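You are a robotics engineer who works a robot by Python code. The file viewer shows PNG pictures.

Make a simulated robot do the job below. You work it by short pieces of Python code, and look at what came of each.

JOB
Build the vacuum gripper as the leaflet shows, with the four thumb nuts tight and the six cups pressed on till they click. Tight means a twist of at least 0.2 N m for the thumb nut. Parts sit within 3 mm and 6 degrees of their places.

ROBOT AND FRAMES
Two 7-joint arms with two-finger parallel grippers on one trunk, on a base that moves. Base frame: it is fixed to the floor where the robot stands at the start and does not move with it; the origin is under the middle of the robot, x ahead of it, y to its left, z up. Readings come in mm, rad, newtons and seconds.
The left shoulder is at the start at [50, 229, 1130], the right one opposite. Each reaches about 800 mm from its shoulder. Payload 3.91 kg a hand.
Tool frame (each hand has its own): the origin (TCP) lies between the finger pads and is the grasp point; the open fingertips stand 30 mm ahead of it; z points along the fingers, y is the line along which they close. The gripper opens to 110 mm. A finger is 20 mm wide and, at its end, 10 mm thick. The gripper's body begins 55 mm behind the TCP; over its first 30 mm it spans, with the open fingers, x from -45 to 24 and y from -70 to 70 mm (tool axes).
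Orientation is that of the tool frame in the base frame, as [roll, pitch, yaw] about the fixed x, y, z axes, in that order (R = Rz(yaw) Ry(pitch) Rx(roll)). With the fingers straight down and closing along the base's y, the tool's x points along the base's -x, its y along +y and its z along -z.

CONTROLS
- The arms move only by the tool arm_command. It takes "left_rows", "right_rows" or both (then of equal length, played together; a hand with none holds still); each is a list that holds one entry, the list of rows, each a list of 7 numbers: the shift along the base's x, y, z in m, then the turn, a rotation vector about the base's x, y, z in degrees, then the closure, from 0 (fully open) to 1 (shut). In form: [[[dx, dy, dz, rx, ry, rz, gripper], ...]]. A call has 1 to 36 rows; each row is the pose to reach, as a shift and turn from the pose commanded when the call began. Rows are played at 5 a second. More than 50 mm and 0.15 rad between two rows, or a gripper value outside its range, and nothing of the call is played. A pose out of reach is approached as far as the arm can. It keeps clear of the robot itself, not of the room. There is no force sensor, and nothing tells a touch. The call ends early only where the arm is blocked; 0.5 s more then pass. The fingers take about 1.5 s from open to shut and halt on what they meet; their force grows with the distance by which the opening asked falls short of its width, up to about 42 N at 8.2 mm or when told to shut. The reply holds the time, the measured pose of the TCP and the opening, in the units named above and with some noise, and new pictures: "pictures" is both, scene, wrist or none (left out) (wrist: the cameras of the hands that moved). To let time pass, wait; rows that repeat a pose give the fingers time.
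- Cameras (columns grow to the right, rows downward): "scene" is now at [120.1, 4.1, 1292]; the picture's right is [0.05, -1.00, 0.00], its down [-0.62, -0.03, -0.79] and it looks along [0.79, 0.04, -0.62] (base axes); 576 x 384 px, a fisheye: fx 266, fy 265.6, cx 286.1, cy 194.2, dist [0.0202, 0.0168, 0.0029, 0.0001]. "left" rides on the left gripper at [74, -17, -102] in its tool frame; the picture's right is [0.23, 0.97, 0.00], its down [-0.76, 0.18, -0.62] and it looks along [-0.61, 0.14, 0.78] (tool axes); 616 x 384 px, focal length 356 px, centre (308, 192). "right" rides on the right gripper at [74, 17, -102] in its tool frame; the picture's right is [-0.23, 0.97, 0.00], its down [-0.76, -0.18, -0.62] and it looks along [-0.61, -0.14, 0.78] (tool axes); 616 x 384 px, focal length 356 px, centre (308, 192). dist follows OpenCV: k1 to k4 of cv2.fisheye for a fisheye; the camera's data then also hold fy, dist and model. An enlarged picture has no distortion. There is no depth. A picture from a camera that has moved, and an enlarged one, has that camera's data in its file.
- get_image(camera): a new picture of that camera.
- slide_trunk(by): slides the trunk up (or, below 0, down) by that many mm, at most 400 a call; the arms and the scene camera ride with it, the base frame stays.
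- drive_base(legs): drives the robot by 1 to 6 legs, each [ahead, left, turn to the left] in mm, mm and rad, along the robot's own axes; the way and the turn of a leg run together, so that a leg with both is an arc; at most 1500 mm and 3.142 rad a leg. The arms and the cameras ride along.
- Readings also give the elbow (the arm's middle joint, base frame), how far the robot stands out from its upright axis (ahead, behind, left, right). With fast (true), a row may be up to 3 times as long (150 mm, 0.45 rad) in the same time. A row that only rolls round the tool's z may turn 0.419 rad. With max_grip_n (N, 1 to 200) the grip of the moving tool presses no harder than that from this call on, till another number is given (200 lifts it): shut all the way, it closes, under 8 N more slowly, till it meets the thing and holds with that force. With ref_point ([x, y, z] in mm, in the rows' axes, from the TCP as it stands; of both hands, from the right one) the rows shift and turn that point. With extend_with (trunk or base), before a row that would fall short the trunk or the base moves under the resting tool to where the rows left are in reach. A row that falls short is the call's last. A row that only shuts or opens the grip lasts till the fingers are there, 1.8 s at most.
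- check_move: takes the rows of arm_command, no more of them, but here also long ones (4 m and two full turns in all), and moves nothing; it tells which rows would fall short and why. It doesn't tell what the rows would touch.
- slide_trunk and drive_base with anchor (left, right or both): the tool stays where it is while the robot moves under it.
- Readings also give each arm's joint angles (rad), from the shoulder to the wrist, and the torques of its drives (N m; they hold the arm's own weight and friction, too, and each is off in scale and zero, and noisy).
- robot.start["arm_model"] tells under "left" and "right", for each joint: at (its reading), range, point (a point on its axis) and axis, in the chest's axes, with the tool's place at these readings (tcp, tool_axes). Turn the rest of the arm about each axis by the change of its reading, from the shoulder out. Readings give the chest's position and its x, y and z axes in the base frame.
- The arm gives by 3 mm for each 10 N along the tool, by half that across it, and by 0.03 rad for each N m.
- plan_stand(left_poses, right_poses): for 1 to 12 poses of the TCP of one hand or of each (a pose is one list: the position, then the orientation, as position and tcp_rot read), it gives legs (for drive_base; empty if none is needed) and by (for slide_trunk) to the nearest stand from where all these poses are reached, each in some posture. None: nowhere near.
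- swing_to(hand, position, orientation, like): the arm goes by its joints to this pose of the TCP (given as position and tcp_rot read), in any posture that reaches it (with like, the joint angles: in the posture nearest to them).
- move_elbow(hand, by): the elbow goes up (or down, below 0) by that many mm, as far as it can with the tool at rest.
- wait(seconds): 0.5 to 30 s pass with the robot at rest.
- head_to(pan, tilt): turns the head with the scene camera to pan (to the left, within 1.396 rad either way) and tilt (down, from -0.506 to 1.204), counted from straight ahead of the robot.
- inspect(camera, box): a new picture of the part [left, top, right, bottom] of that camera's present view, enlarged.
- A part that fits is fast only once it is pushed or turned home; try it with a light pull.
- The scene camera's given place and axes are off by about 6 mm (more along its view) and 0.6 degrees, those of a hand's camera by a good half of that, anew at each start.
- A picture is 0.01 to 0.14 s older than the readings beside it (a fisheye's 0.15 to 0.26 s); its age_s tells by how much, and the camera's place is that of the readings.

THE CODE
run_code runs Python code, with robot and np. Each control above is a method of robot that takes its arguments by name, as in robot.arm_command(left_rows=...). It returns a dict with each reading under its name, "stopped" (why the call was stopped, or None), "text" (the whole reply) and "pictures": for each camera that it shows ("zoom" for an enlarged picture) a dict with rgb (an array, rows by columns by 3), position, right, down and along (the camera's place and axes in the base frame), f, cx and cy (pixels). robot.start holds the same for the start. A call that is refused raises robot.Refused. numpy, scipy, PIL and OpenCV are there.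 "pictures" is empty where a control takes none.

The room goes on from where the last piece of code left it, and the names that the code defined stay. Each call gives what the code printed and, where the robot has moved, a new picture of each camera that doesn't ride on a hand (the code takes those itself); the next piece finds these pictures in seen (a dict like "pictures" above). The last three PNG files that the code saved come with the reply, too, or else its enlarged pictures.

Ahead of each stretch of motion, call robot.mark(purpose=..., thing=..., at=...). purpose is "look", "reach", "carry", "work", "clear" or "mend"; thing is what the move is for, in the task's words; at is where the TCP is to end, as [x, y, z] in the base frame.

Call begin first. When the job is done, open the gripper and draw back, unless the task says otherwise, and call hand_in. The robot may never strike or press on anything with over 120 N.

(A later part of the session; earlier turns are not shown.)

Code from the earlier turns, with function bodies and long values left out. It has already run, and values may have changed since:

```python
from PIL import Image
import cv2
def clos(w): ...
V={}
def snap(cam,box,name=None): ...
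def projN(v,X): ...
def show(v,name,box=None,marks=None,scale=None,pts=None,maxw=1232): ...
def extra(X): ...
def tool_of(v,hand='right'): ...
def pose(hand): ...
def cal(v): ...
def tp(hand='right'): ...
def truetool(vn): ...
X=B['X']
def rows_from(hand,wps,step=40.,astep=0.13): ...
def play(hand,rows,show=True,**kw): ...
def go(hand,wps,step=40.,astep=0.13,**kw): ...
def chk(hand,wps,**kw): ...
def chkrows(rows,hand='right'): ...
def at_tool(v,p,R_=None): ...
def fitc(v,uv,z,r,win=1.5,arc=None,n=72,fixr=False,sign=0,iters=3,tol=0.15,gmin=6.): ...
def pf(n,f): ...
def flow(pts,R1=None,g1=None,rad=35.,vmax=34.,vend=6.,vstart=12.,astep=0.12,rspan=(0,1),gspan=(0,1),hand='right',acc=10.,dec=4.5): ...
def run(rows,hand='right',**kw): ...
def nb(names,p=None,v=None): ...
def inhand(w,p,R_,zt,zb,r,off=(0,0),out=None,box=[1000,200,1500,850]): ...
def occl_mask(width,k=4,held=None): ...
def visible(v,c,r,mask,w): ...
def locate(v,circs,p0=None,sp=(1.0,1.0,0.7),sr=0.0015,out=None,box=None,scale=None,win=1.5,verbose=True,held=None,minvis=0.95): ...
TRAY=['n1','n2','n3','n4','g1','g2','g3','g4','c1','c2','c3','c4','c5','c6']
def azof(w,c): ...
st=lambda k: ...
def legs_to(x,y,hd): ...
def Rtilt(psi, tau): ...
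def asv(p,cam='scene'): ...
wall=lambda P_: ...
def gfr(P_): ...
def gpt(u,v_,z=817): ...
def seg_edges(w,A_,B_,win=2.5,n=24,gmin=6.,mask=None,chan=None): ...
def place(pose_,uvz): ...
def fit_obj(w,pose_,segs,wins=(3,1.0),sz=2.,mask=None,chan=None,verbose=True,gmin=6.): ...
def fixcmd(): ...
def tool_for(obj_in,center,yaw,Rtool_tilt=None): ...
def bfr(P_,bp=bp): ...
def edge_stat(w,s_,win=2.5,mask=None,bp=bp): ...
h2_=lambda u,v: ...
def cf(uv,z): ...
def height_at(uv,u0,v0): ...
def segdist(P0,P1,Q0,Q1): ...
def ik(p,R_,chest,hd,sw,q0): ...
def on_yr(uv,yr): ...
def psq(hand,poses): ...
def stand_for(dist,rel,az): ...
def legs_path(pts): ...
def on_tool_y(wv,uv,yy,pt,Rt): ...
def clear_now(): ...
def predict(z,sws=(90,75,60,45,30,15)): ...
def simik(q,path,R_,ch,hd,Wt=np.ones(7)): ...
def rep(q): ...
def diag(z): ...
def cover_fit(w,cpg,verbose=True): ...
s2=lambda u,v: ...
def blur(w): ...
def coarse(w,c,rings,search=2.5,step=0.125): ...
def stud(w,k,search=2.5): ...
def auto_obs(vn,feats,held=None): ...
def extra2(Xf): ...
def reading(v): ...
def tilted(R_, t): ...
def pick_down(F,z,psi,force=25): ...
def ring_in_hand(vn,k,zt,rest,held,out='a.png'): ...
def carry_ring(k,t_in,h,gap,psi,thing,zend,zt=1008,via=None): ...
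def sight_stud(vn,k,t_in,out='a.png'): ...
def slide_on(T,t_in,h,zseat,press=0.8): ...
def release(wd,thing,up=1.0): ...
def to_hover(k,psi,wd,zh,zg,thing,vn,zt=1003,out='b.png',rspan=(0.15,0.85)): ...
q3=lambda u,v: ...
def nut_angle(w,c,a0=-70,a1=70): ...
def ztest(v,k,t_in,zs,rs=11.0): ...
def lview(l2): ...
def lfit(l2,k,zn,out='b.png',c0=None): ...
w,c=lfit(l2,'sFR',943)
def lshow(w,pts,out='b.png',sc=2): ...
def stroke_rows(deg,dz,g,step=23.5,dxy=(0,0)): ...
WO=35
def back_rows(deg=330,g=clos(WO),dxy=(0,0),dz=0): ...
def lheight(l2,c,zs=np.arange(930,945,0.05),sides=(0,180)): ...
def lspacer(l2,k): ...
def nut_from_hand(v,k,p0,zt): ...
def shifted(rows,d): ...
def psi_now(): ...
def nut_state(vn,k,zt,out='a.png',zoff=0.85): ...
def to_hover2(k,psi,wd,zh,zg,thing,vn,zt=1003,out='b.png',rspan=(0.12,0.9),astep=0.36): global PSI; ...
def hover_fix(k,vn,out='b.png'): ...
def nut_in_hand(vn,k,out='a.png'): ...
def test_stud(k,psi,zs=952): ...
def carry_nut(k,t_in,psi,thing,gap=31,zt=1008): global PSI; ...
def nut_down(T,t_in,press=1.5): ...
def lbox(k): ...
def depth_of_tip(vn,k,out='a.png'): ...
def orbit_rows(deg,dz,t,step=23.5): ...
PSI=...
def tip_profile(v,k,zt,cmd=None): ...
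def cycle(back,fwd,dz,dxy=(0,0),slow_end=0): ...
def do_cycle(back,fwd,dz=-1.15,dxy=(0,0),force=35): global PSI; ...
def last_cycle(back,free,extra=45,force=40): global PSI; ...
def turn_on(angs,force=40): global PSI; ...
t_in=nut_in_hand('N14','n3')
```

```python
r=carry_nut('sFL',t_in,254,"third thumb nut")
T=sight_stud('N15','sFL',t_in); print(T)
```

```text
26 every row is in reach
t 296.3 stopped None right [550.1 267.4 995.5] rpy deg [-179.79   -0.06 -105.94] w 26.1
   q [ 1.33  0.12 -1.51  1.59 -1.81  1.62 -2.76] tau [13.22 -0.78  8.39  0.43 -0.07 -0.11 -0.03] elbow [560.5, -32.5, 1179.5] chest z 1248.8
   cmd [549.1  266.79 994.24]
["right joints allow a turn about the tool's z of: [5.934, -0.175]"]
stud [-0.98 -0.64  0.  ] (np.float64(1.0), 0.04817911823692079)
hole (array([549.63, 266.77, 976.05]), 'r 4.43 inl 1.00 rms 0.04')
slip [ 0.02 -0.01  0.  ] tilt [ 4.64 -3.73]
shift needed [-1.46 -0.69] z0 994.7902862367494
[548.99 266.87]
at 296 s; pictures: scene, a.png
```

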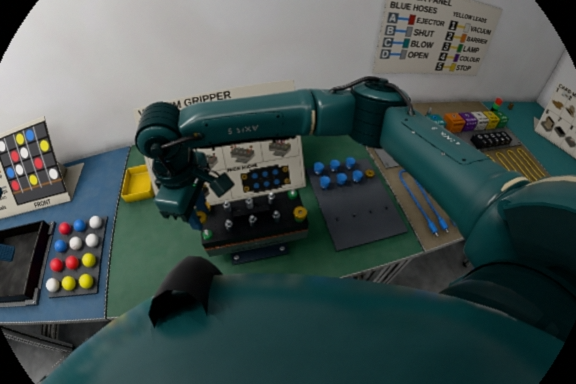

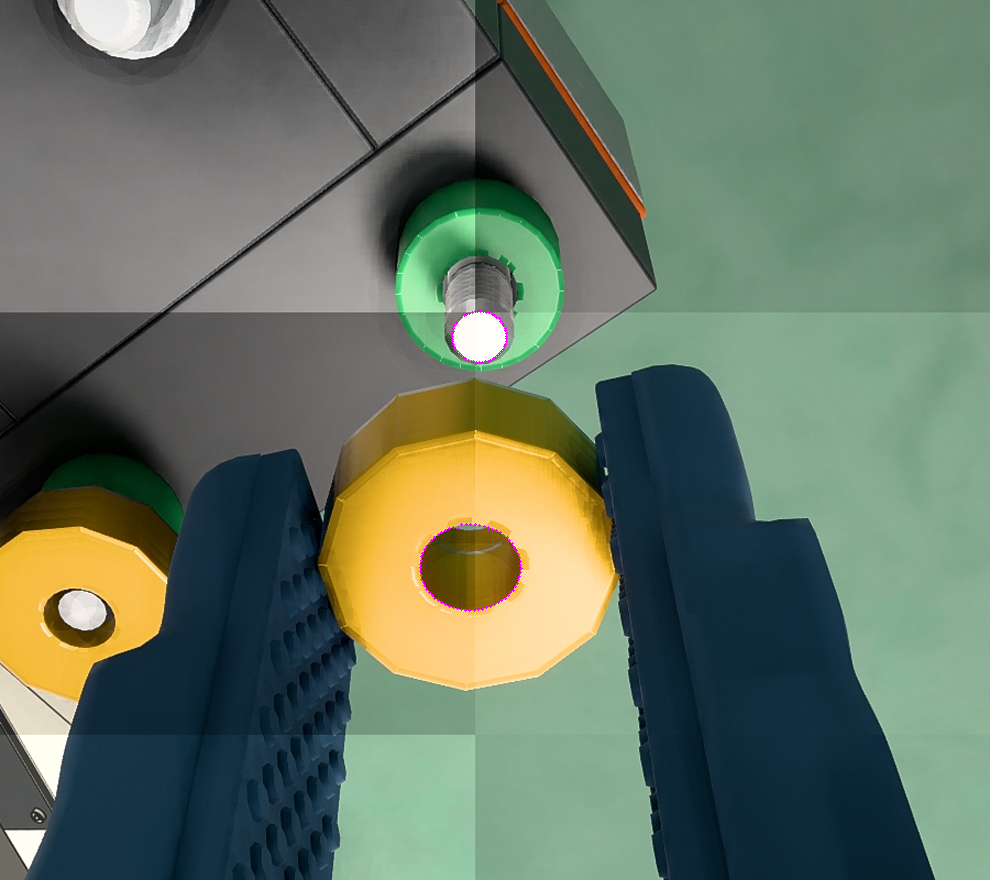

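```python
dz=nut_down(T,t_in,press=1.2); NT=[936.9]
depth_of_tip('N16','sFL','a.png'); d0=tip_profile(V['N16'],'sFL',936.9); print(d0)
assert 5.6<d0<7.0
robot.mark(purpose="work",thing="third thumb nut",at=[X['sFL'][0],X['sFL'][1],949.5])
r=play('right',orbit_rows(329,-1.0,[0.05,-0.1]),max_grip_n=35); PSI-=329
NT=[935.8]; d,a,t=depth_of_tip('N17','sFL','b.png'); print(tip_profile(V['N17'],'sFL',935.8))
```

```text
t 297.9 stopped None right [549.5 265.4 956. ] rpy deg [-179.79   -0.06 -106.05] w 25.9
   q [ 1.28  0.11 -1.56  1.56 -1.87  1.55 -2.77] tau [11.38 -1.19  6.85  1.09  0.13 -0.29 -0.03] elbow [557.6, -30.0, 1161.1] chest z 1249.5
   cmd [548.99 266.87 954.04]
   above command by 1.9
   tip 6.25 under the top; flat 13.5 (0.08); psi -106.17 vs cmd -106.00; nut in tool [ 0.51  0.   18.11]
6.41
t 301.4 stopped None right [548.1 265.  956.6] rpy deg [-179.79   -0.17  -75.11] w 26.0
   q [ 0.99  0.06 -1.23  1.56 -2.18  1.81  2.84] tau [10.72 -2.48  6.49  2.63  0.32 -0.11 -0.01] elbow [523.9, -27.0, 1085.4] chest z 1249.6
   cmd [548.97 266.82 953.04]
   tip 6.05 under the top; flat 15.0 (0.06); psi -75.03 vs cmd -75.00; nut in tool [ 0.39 -0.05 18.27]
6.2
at 301 s; pictures: scene, a.png, b.png
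```

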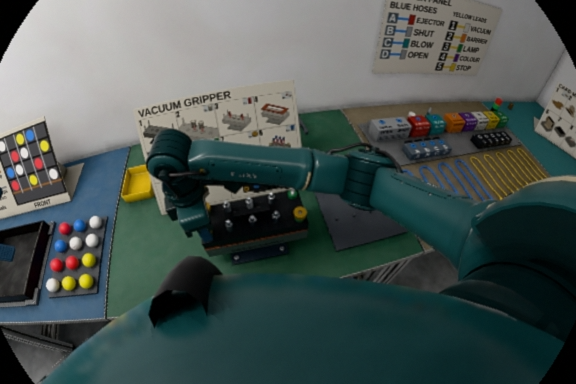

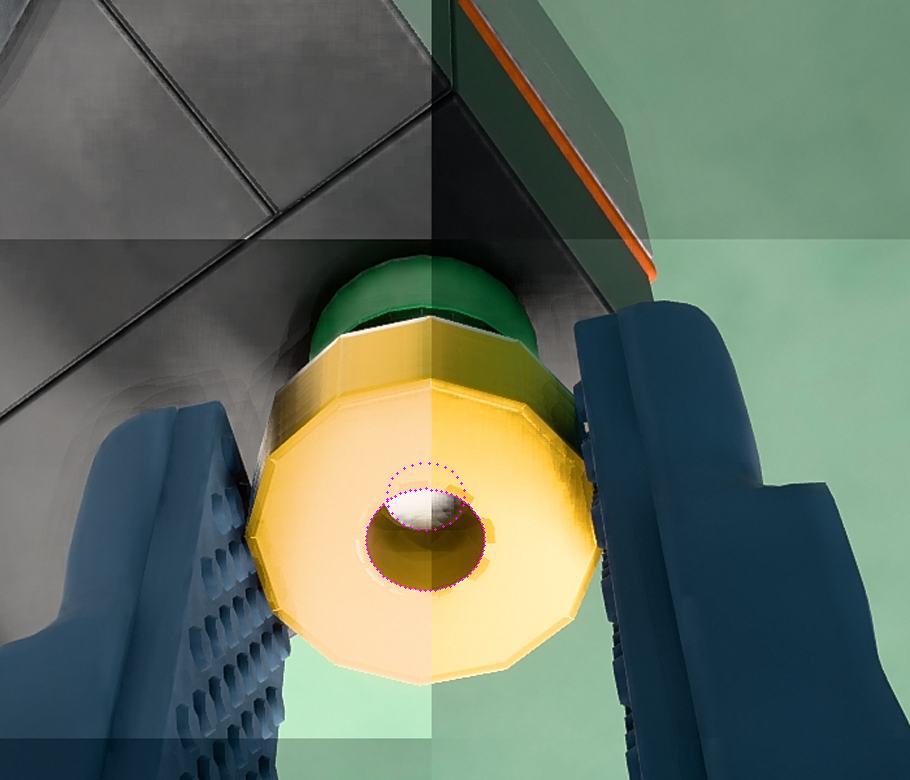

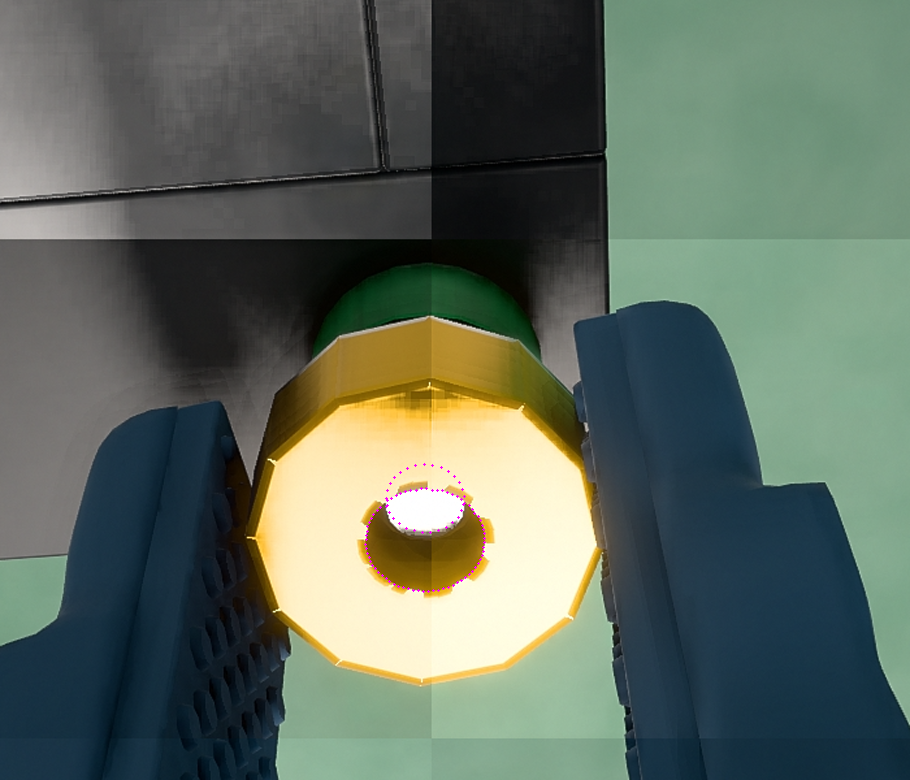

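```python
r=do_cycle(334,337,dxy=(0.1,-0.1)); NT=[934.7]; depth_of_tip('N18','sFL','a.png'); d1=tip_profile(V['N18'],'sFL',934.7); print(d1)
assert not r['stopped'] and r['right_joint torques'][6]<0.1 and d1<4.6
r=do_cycle(337,337); NT=[933.5]; depth_of_tip('N19','sFL','b.png'); print(tip_profile(V['N19'],'sFL',933.5))
```

```text
t 309.4 stopped None right [549.3 267.1 952.7] rpy deg [-179.79   -0.17  -78.21] w 24.2
   q [ 1.    0.07 -1.25  1.56 -2.17  1.8   2.9 ] tau [11.42 -2.68  6.85  2.82  0.33  0.23 -0.02] elbow [522.4, -28.9, 1088.4] chest z 1249.5
   cmd [549.07 266.72 951.89]
   tau7 -0.02 yaw lag -0.21 ["right joints allow a turn about the tool's z of: [0.175, -5.934]"]
   tip 3.90 under the top; flat 4.5 (0.05); psi -78.33 vs cmd -78.00; nut in tool [-0.58 -0.18 17.25]
4.03
t 317.3 stopped None right [550.4 266.7 951.8] rpy deg [-179.85   -0.4   -78.04] w 25.9
   q [ 1.01  0.07 -1.27  1.55 -2.15  1.78  2.91] tau [11.98 -2.73  7.1   2.7   0.43 -0.24 -0.12] elbow [523.6, -28.8, 1090.4] chest z 1249.5
   cmd [549.07 266.72 950.74]
   tau7 -0.12 yaw lag -0.04 ["right joints allow a turn about the tool's z of: [0.349, -5.934]"]
   tip 2.75 under the top; flat 27.2 (0.04); psi -78.02 vs cmd -78.00; nut in tool [-0.84 -0.25 17.62]
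2.8
at 317 s; pictures: scene, a.png, b.png
```

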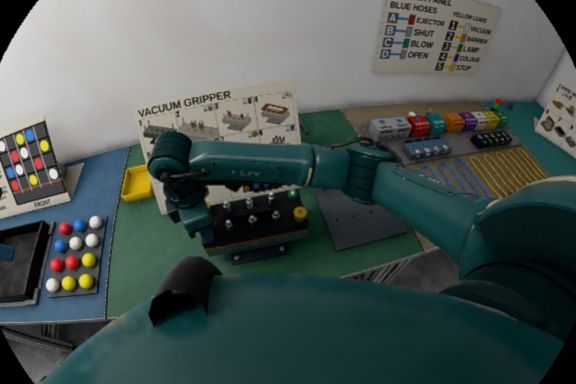

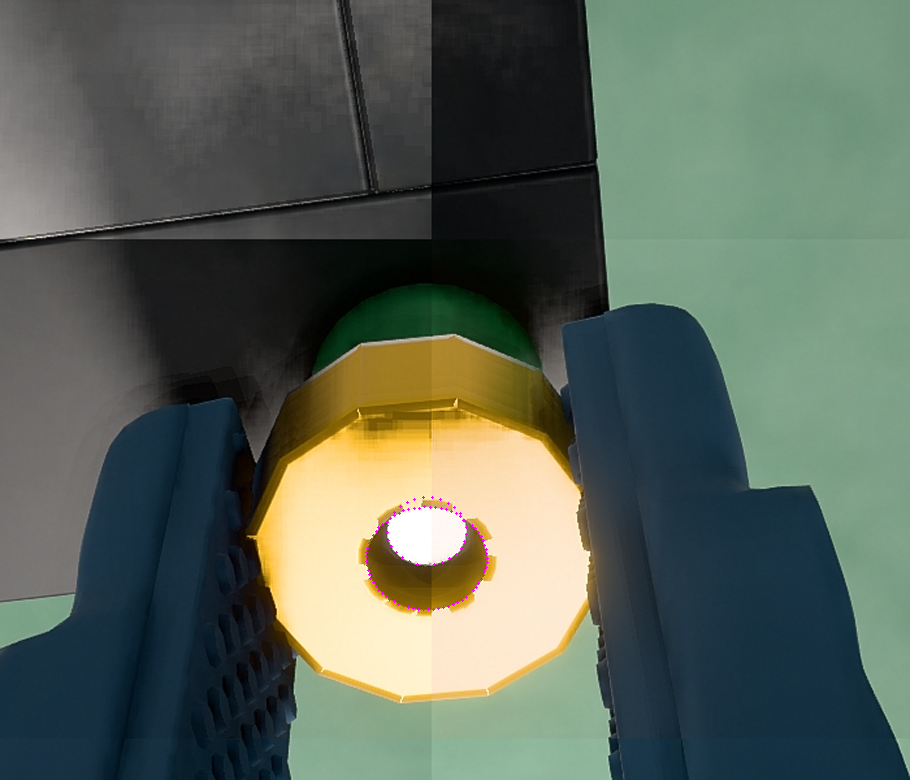

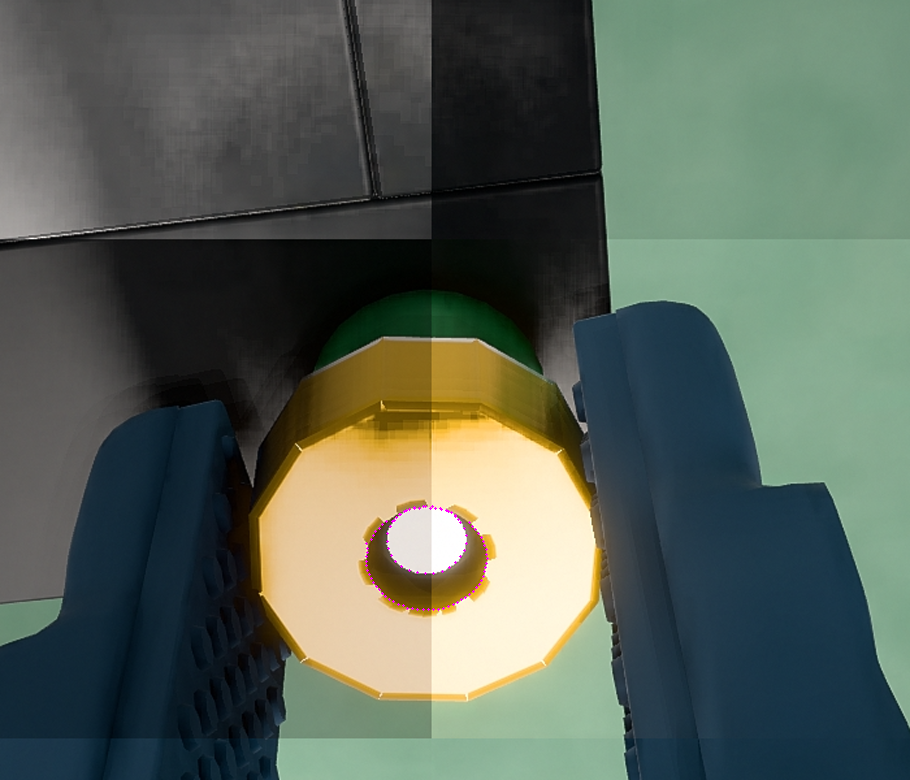

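```python
def last_cycle2(back=337,force=40):
    global PSI
    g=clos(WO); rows=back_rows(back); last=rows[-1]; rows+=[list(last),last[:6]+[1.0]]
    angs=list(np.linspace(0,256,12)[1:])+[276,294,309,323,335]
    for a in angs: rows.append([0,0,-min(a,262)/360*1.25/1000,0,0,back-a,1.0])
    r=play('right',rows,max_grip_n=force); PSI+=back-angs[-1]
    print('   tau7',r['right_joint torques'][6],'yaw lag %.2f'%((np.degrees(r['right_tcp_rot'][2])-PSI+180)%360-180),[l for l in r['text'].split('\n') if 'allow' in l]); return r
r=last_cycle2(); NT=[932.3]; depth_of_tip('N20','sFL','a.png'); print(tip_profile(V['N20'],'sFL',932.3))
```

```text
t 325.2 stopped None right [549.9 265.8 950.9] rpy deg [-179.68    0.06  -74.71] w 24.5
   q [ 1.02  0.08 -1.28  1.56 -2.14  1.77  2.85] tau [11.42 -2.03  7.44  2.07  0.38  0.4   0.53] elbow [524.0, -31.9, 1089.6] chest z 1249.9
   cmd [549.07 266.72 949.83]
   tau7 0.53 yaw lag 1.29 ["right joints allow a turn about the tool's z of: [0.349, -5.934]"]
   tip 1.80 under the top; flat 12.0 (0.05); psi -74.69 vs cmd -76.00; nut in tool [ 0.27 -0.31 17.97]
1.9
at 325 s; pictures: scene, a.png
```

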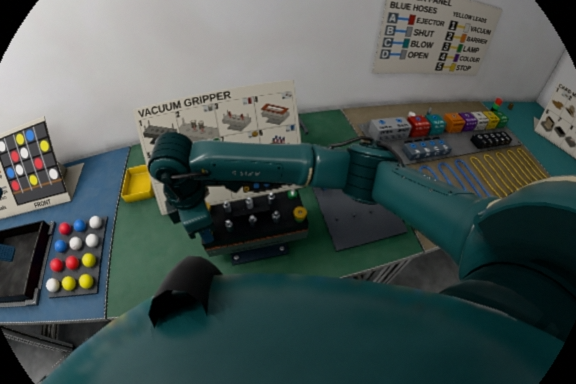

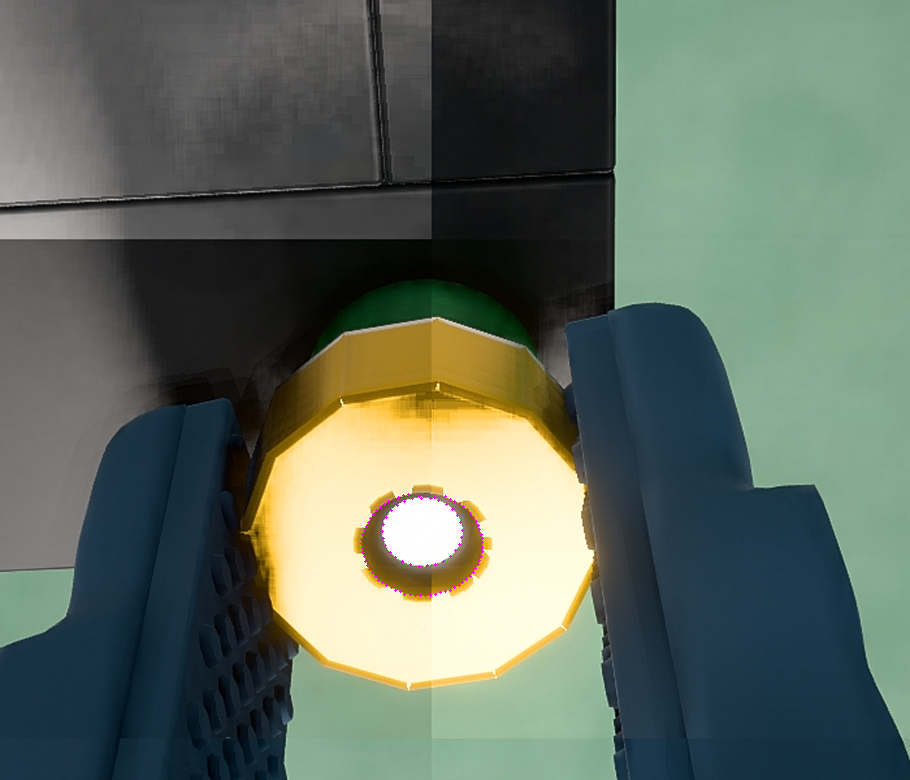

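```python
release(37,"third thumb nut",up=0.0)
e=to_hover2('n4',111.4,37,884,840.6,"fourth thumb nut",'N21',astep=0.143,rspan=(0.05,0.95))
```

```text
28 every row is in reach
t 331.9 stopped None right [ 758.2 -176.5  885.3] rpy deg [179.91  -0.23 111.15] w 36.5
   q [ 1.1   0.94 -1.38  1.15 -1.74  1.28 -1.52] tau [12.45  4.52  7.63 -0.13  0.   -0.12 -0.11] elbow [487.3, -275.9, 1162.9] chest z 1249.8
   cmd [ 758.81 -175.87  884.  ]
part (array([ 760.25, -176.13,  821.91]), 'r 4.47 inl 1.00 rms 0.12')
part offset from map [ 1.44 -0.26  0.  ] p0-cmd [-0.05 -0.58  0.39]
at 332 s; pictures: scene, b.png
```

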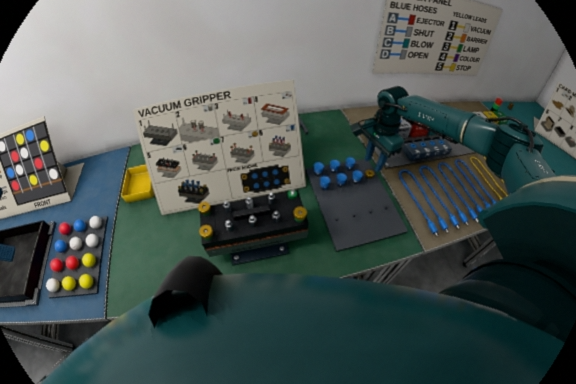

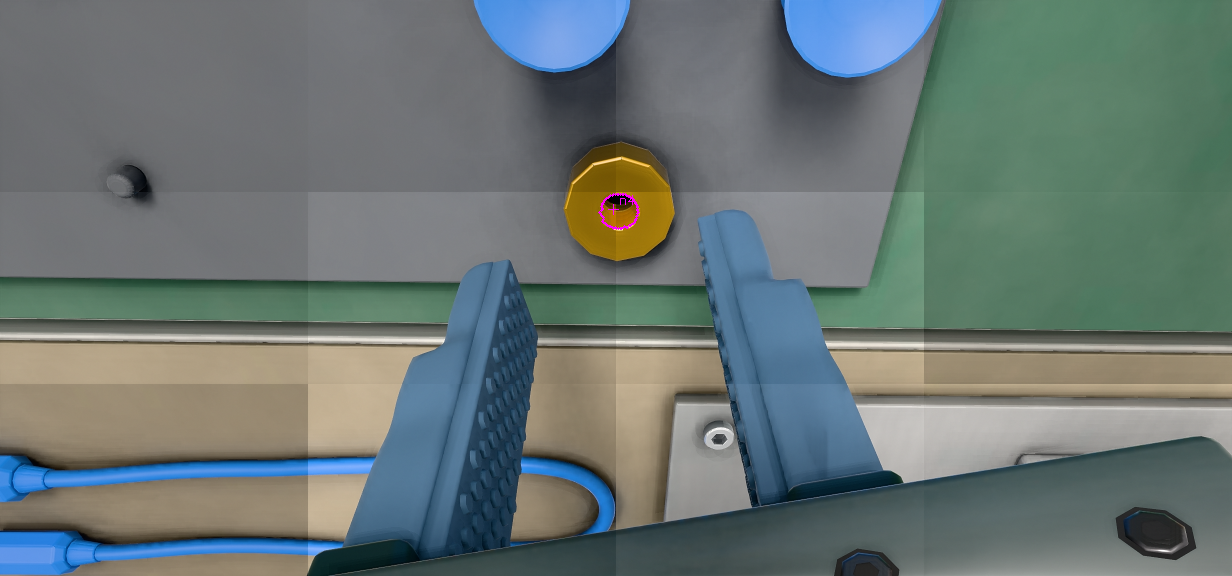

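```python
r=pick_down(X['n4'],840.4,111.4,force=30); TRAY.remove('n4')
t_in=nut_in_hand('N22','n4')
for ps in (215,225,235,245,255): test_stud('sBR',ps)
```

```text
t 332.9 stopped None right [ 759.2 -176.1  841.2] rpy deg [179.91  -0.23 111.15] w 36.5
   q [ 1.03  0.87 -1.39  1.03 -1.75  1.2  -1.57] tau [13.15  5.55  7.06  0.26 -0.05 -0.11 -0.05] elbow [495.3, -258.1, 1140.4] chest z 1249.8
   cmd [ 758.81 -175.87  840.4 ]
t 334.2 stopped None right [ 761.1 -176.4  841.2] rpy deg [179.91  -0.23 111.27] w 24.1
   q [ 1.03  0.86 -1.39  1.02 -1.75  1.2  -1.57] tau [13.11  5.06  7.07  0.15  0.02 -0.05 -0.07] elbow [492.9, -255.1, 1142.7] chest z 1249.8
   cmd [ 758.81 -175.87  840.4 ]
hole (array([ 759.34, -176.03,  821.91]), 'r 4.46 inl 0.99 rms 0.09')
in tool [-0.07 -0.15 18.43] p0 [ 759.44 -175.96  840.34]
sBR 215 right hand would fall short: row 7, 8 (row 7: joint 6, 7 at its end (1 is at the shoulder); short by 1.0 mm and 0.14 rad; another posture of the arm reaches the last pose; with extend_with the robot looks for a place from which the rows are in reach)
sBR 225 right hand would fall short: row 8 (row 8: joint 6, 7 at its end (1 is at the shoulder); short by 1.0 mm and 0.157 rad; another posture of the arm reaches the last pose; with extend_with the robot looks for a place from which the rows are in reach)
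sBR 235 every row is in reach
sBR 245 every row is in reach
sBR 255 right hand would fall short: row 2, 3 (row 2: joint 7 at its end (1 is at the shoulder); short by 24.0 mm and 0.157 rad; another posture of the arm reaches the last pose; with extend_with the robot looks for a place from which the rows are in reach)
at 334 s; pictures: scene, a.png
```

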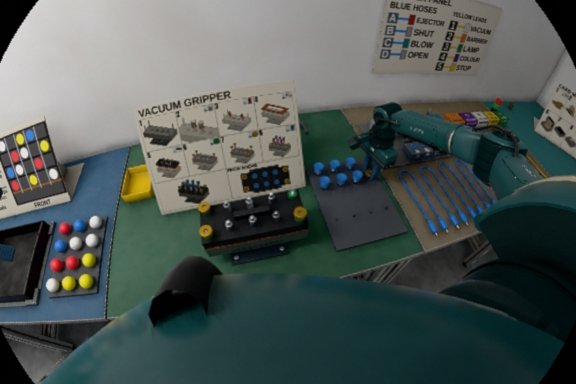

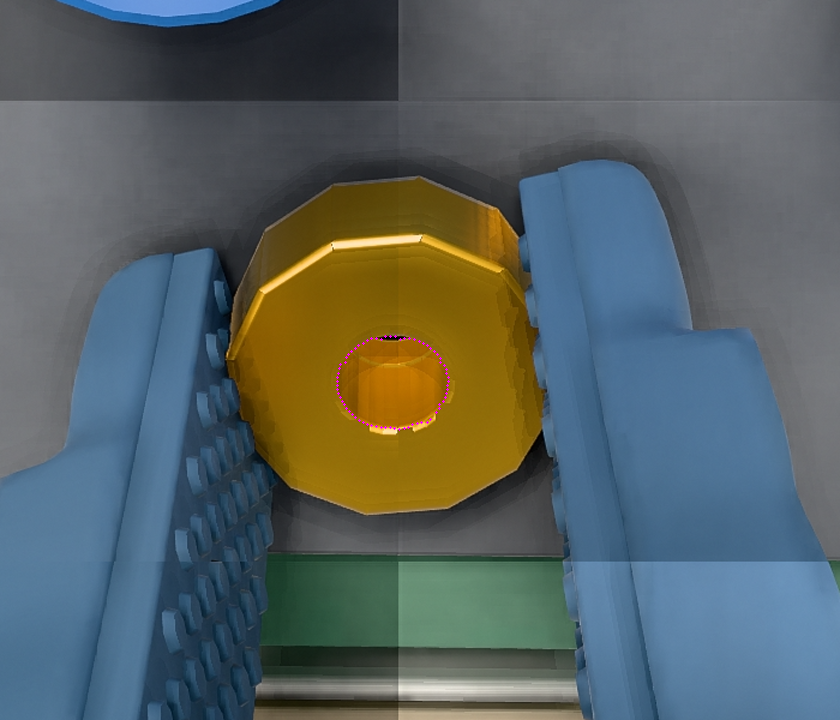

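```python
r=carry_nut('sBR',t_in,233,"fourth thumb nut")
T=sight_stud('N23','sBR',t_in); print(T)
```

```text
19 every row is in reach
t 338.4 stopped None right [634.8  75.2 993. ] rpy deg [ 179.97    0.06 -126.91] w 24.1
   q [ 1.32  0.7  -1.46  1.81 -1.77  1.57 -2.75] tau [12.94  1.4   8.45  0.26 -0.01 -0.05 -0.04] elbow [536.7, -210.2, 1188.8] chest z 1248.0
   cmd [634.29  75.52 993.93]
["right joints allow a turn about the tool's z of: [5.934, -0.175]"]
stud [-0.37  0.18  0.  ] (np.float64(1.0), 0.02522349246552803)
hole (array([634.37,  75.77, 975.09]), 'r 4.46 inl 1.00 rms 0.02')
slip [0.01 0.   0.  ] tilt [0.49 1.62]
shift needed [-0.3 -0.1] z0 993.5210171342544
[634.27  75.49]
at 338 s; pictures: scene, a.png
```

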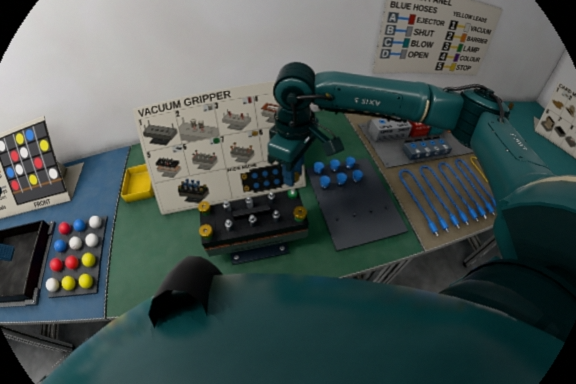

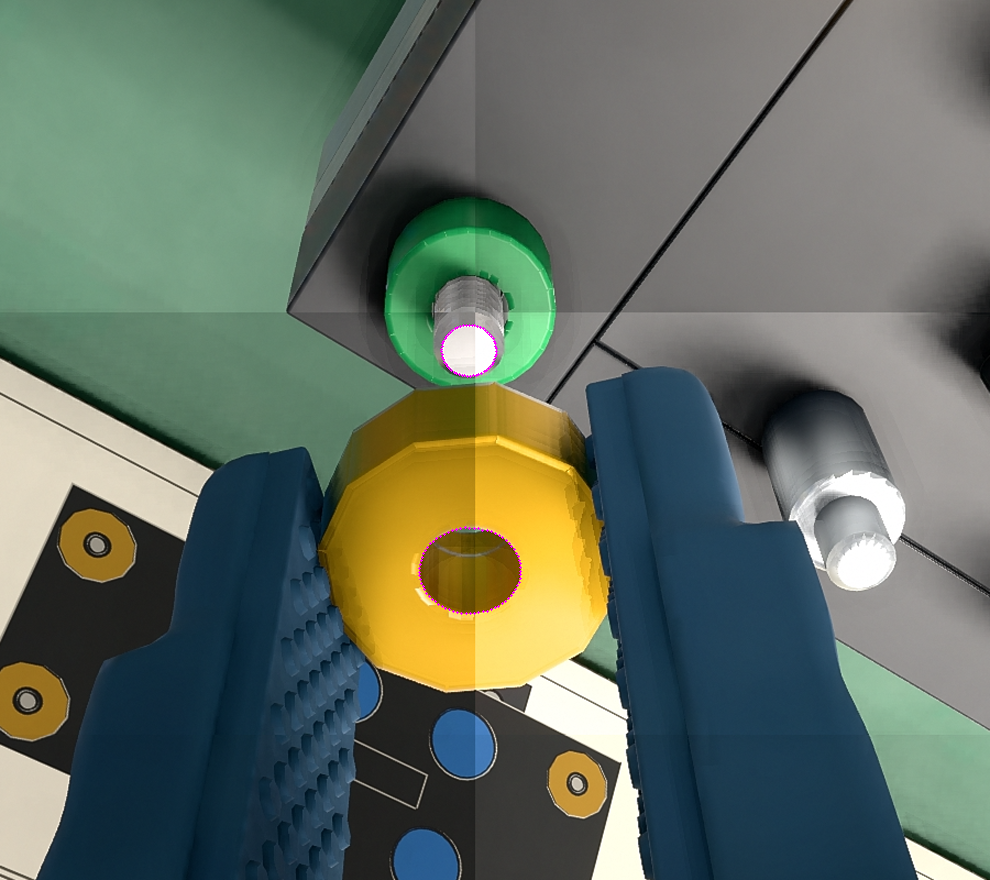

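```python
dz=nut_down(T,t_in,press=1.2); NT=[936.9]
depth_of_tip('N24','sBR','a.png'); d0=tip_profile(V['N24'],'sBR',936.9); print(d0)
assert 5.6<d0<7.0
robot.mark(purpose="work",thing="fourth thumb nut",at=[X['sBR'][0],X['sBR'][1],949.5])
r=play('right',orbit_rows(329,-1.0,[-0.05,-0.15]),max_grip_n=35); PSI-=329
NT=[935.8]; d,a,t=depth_of_tip('N25','sBR','b.png'); print(tip_profile(V['N25'],'sBR',935.8))
```

```text
t 340.1 stopped None right [635.1  74.9 955. ] rpy deg [ 179.97    0.   -126.91] w 24.3
   q [ 1.26  0.69 -1.49  1.77 -1.83  1.5  -2.77] tau [12.18  0.56  7.82  0.47  0.08 -0.41 -0.11] elbow [535.4, -208.2, 1175.2] chest z 1248.1
   cmd [634.27  75.49 953.73]
   above command by 1.2
   tip 6.30 under the top; flat 14.8 (0.08); psi -126.87 vs cmd -127.00; nut in tool [ 0.75  0.   17.44]
6.39
t 343.3 stopped None right [632.6  75.  954.9] rpy deg [-179.91   -0.06  -95.91] w 24.1
   q [ 0.83  0.55 -0.93  1.77 -2.16  1.84  2.82] tau [11.31  1.95  6.55  1.89  0.03 -0.09 -0.08] elbow [498.8, -178.8, 1075.8] chest z 1249.7
   cmd [634.27  75.4  952.73]
   tip 5.10 under the top; flat 16.0 (0.07); psi -95.97 vs cmd -96.00; nut in tool [ 0.58 -0.03 17.72]
5.18
at 343 s; pictures: scene, a.png, b.png
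```

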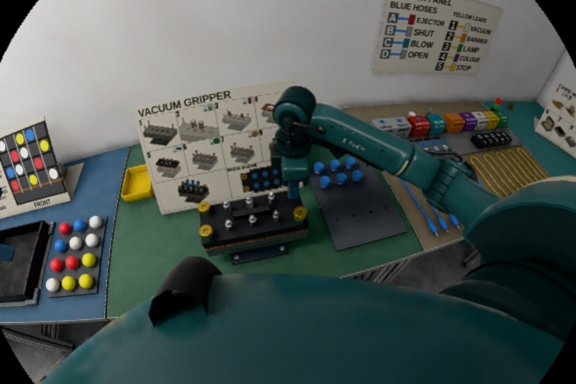

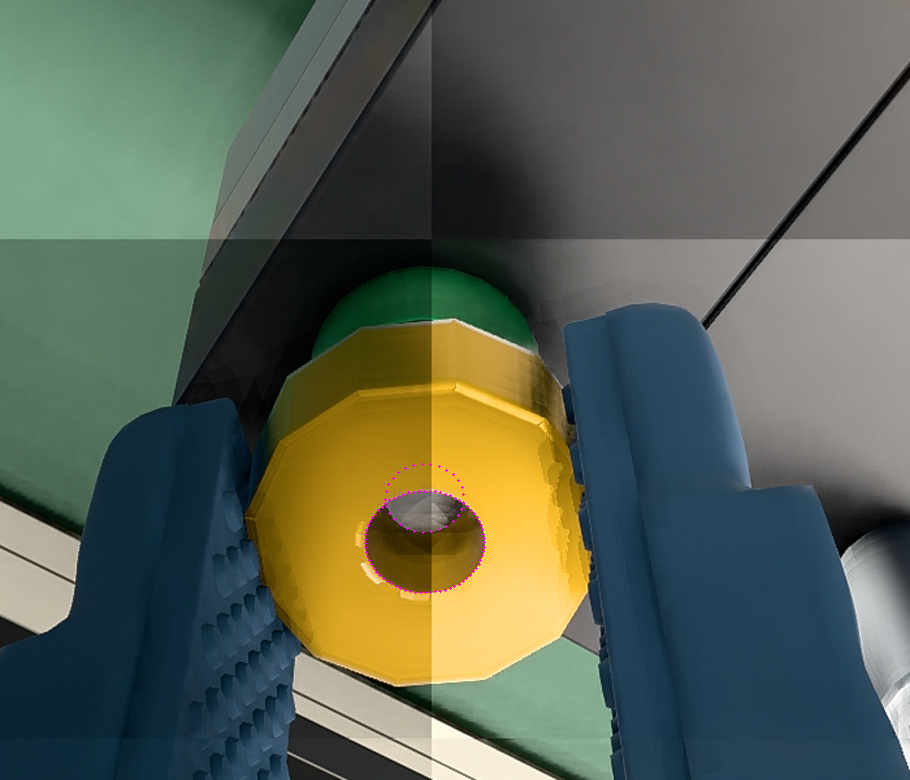

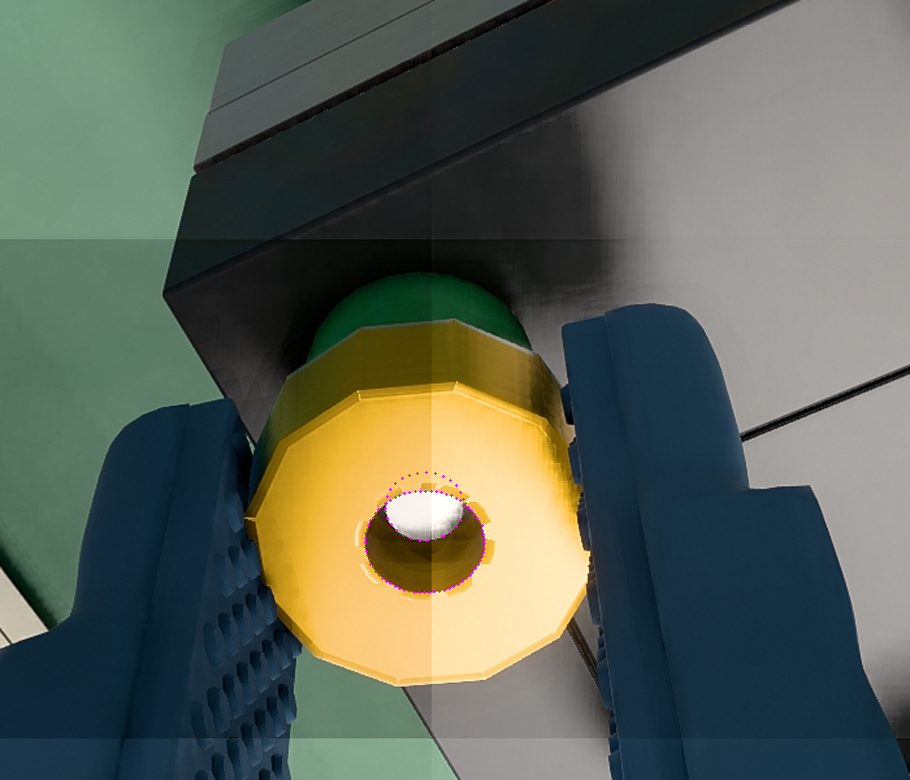

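```python
r=do_cycle(334,337,dxy=(0.15,0.05)); NT=[934.7]; depth_of_tip('N26','sBR',None); d1=tip_profile(V['N26'],'sBR',934.7); print(d1)
assert not r['stopped'] and r['right_joint torques'][6]<0.1 and 3.5<d1<4.6
r=do_cycle(337,337); NT=[933.5]; depth_of_tip('N27','sBR','b.png'); d2=tip_profile(V['N27'],'sBR',933.5); print(d2)
assert not r['stopped'] and r['right_joint torques'][6]<0.1 and 2.5<d2<3.0
r=last_cycle2(); NT=[932.3]; depth_of_tip('N28','sBR','a.png'); print(tip_profile(V['N28'],'sBR',932.3))
```

```text
t 351.2 stopped None right [633.2  76.2 953.3] rpy deg [-179.91   -0.11  -98.95] w 25.9
   q [ 0.82  0.55 -0.93  1.77 -2.16  1.84  2.87] tau [12.96  2.21  7.55  1.93 -0.26 -0.01 -0.04] elbow [497.0, -180.6, 1074.0] chest z 1249.7
   cmd [634.42  75.45 951.58]
   tau7 -0.04 yaw lag 0.05 ["right joints allow a turn about the tool's z of: [0.175, -5.934]"]
   tip 3.90 under the top; flat 9.0 (0.06); psi -98.95 vs cmd -99.00; nut in tool [ 0.61 -0.11 17.15]
3.98
t 359.2 stopped None right [633.8  74.3 951.9] rpy deg [-179.85    0.17  -99.35] w 24.1
   q [ 0.82  0.55 -0.92  1.77 -2.16  1.84  2.87] tau [12.53  2.13  7.72  2.37 -0.26 -0.04 -0.04] elbow [496.6, -182.1, 1073.2] chest z 1249.7
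   cmd [634.42  75.45 950.43]
   tau7 -0.04 yaw lag -0.35 ["right joints allow a turn about the tool's z of: [0.175, -5.934]"]
   tip 2.75 under the top; flat 28.0 (0.07); psi -99.27 vs cmd -99.00; nut in tool [ 0.13 -0.14 17.34]
2.81
t 367.1 stopped None right [634.7  74.4 951.1] rpy deg [179.97  -0.29 -97.12] w 25.6
   q [ 0.83  0.56 -0.95  1.76 -2.15  1.83  2.84] tau [12.45  1.78  7.68  2.29 -0.23 -0.18  0.04] elbow [496.9, -183.1, 1074.8] chest z 1250.1
   cmd [634.42  75.45 949.52]
   tau7 0.04 yaw lag -0.12 ["right joints allow a turn about the tool's z of: [0.349, -5.934]"]
   tip 1.85 under the top; flat 13.8 (0.05); psi -96.96 vs cmd -97.00; nut in tool [-0.78 -0.08 17.57]
1.95
at 367 s; pictures: scene, b.png, a.png
```

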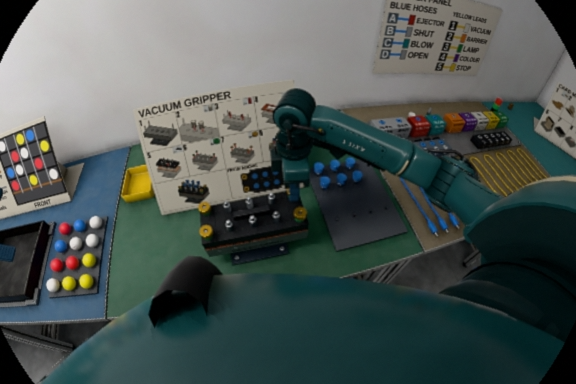

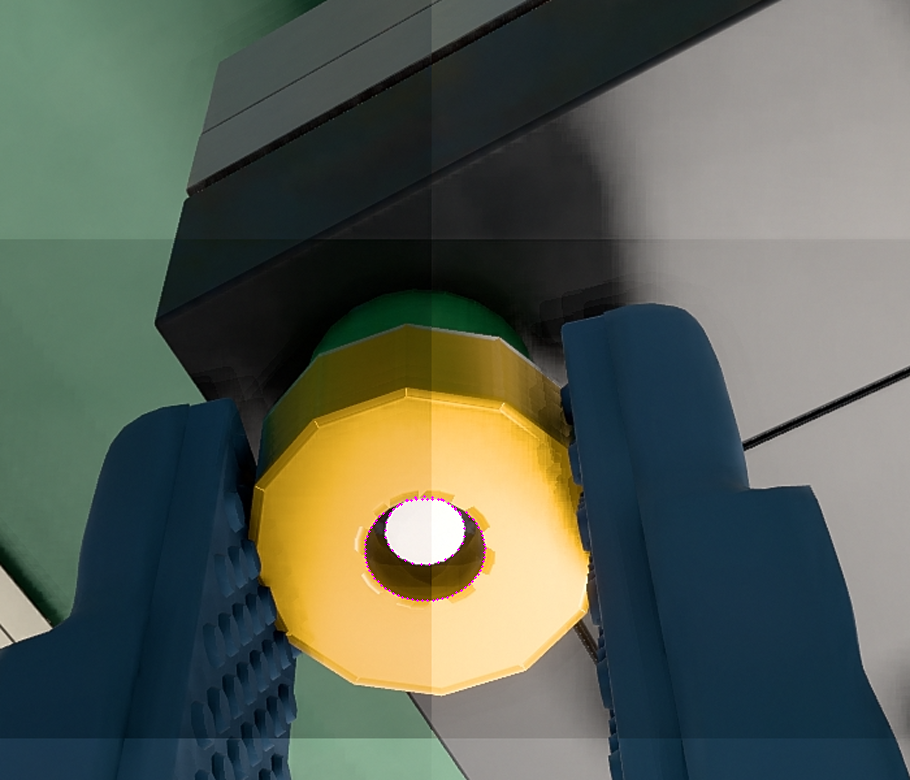

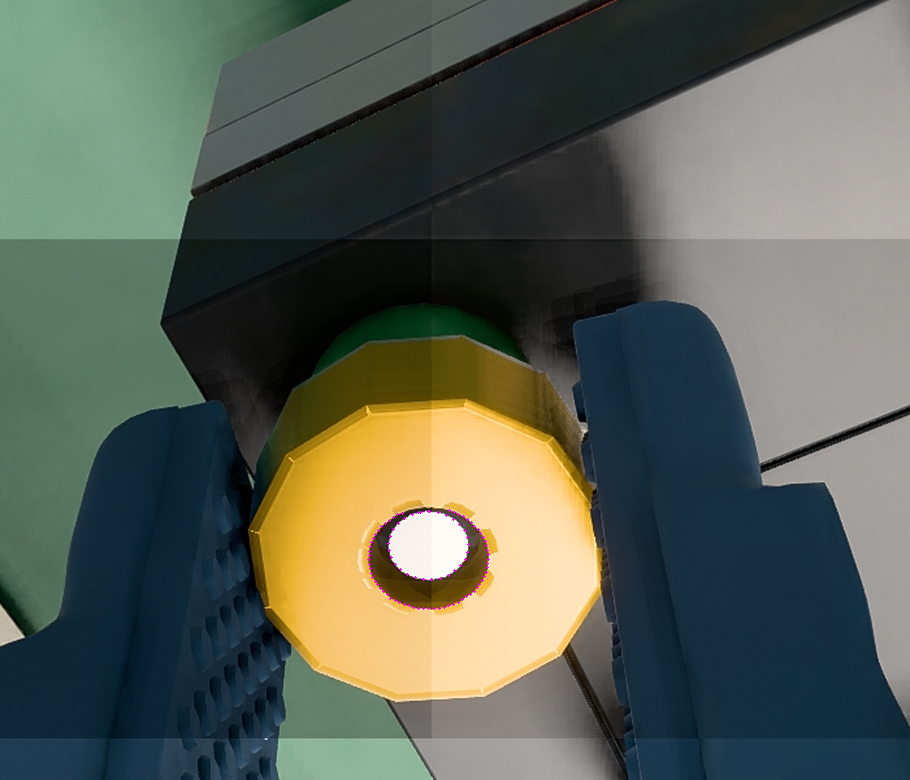

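```python
r=turn_on([6,12,16]); depth_of_tip('N29','sBR','a.png'); print(tip_profile(V['N29'],'sBR',932.3))
```

```text
t 368.1 stopped None right [636.1  75.5 950.2] rpy deg [-179.97   -0.17 -112.47] w 24.1
   q [ 0.69  0.45 -0.74  1.77 -2.32  1.96  3.  ] tau [12.27  2.04  6.96  2.84 -0.12  0.17  0.33] elbow [477.6, -160.1, 1036.5] chest z 1248.6
   cmd [634.42  75.45 949.52]
   tau7 0.33 yaw lag 0.53 ["right joints allow a turn about the tool's z of: [0.0, -6.283]"]
   tip 1.85 under the top; flat 15.5 (0.07); psi -112.55 vs cmd -113.00; nut in tool [ 0.62 -0.12 17.45]
1.92
at 368 s; pictures: scene, a.png
```

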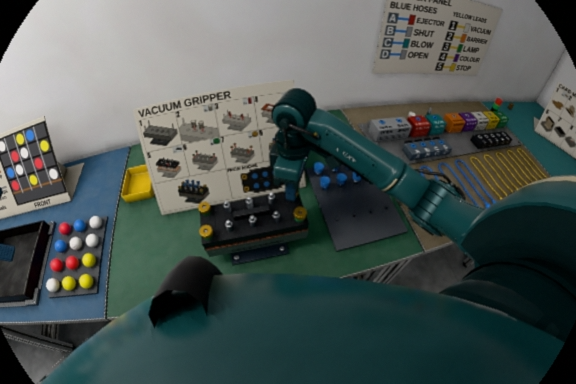

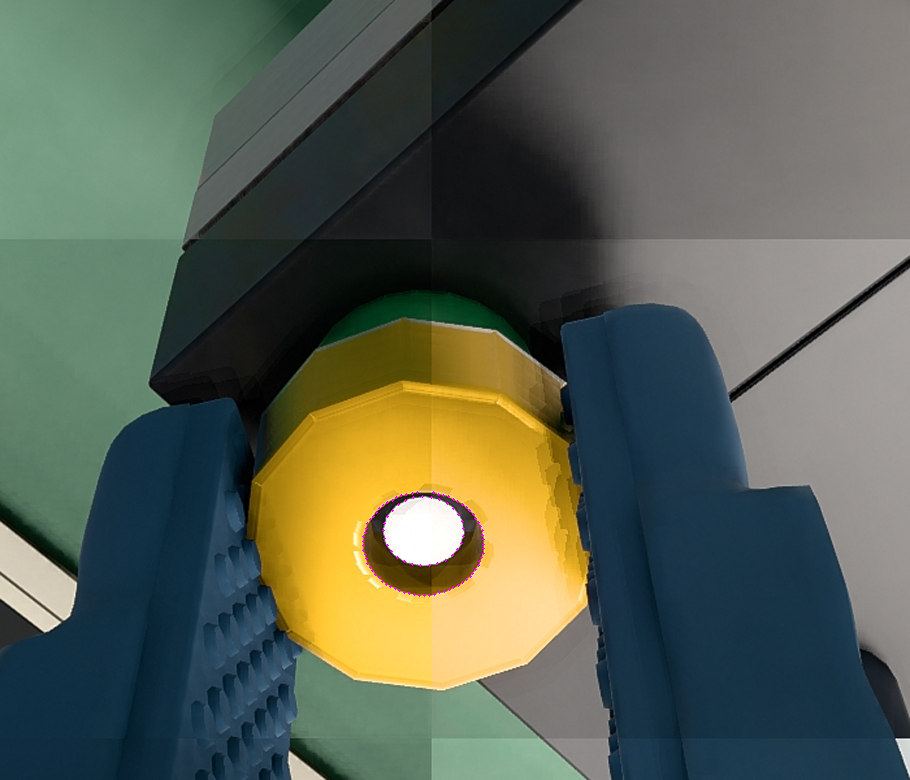

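```python
l=V['L_nut1']; off=c-np.r_[X['sFR'][:2],918.5] if isinstance(c,np.ndarray) and abs(c[2]-918.5)<1e-6 else np.array([6.6,0.3,0])
print(off,{k:projN(l,X[k]+off)[0].round() for k in TRAY})
w=dict(l)
kk=min(TRAY,key=lambda k:np.linalg.norm(projN(l,X[k]+off)[0]-[85,296]))
cc_=coarse(w,X[kk]+off,[(14,0,0,351)],10,0.25); print(kk,cc_-X[kk]-off)
# rectify a vertical plane through the cup's axis, facing the camera
az=np.radians(azof(w,cc_)); n=np.array([-np.sin(az),np.cos(az),0]); u=np.array([np.cos(az),np.sin(az),0])
S=np.arange(-22,22,0.05); Z=np.arange(856,796,-0.05)
P=cc_[None,None,:]*[1,1,0]-S[None,:,None]*n+Z[:,None,None]*[0,0,1]
uv=projN(w,P.reshape(-1,3)).reshape(len(Z),len(S),2).astype(np.float32)
im=cv2.remap(w['rgb'],uv[...,0],uv[...,1],cv2.INTER_CUBIC)
for z in range(800,856,5):
    y=int((856-z)/0.05); cv2.line(im,(0,y),(60,y),(255,0,255),1); cv2.putText(im,str(z),(62,y+4),cv2.FONT_HERSHEY_SIMPLEX,0.5,(255,0,255),1)
for s in range(-20,21,2):
    x=int((s+22)/0.05); cv2.line(im,(x,1170),(x,1199),(255,0,255),1); cv2.putText(im,str(s),(x-8,1165),cv2.FONT_HERSHEY_SIMPLEX,0.4,(255,0,255),1)
Image.fromarray(im).save('a.png'); d=w['position']-cc_; print('elev',np.degrees(np.arctan2(d[2],np.linalg.norm(d[:2]))))
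s=snap('scene',[305,150,375,200]); show(s,'b.png',scale=1.3)
```

```text
[6.5 0.5 0. ] {'c1': array([215., 433.]), 'c2': array([146., 364.]), 'c3': array([ 82., 298.]), 'c4': array([182., 568.]), 'c5': array([118., 497.]), 'c6': array([ 56., 431.])}
c3 [-1.25  0.75  0.  ]
elev 30.13645776259916
at 368 s; pictures: a.png, b.png
```

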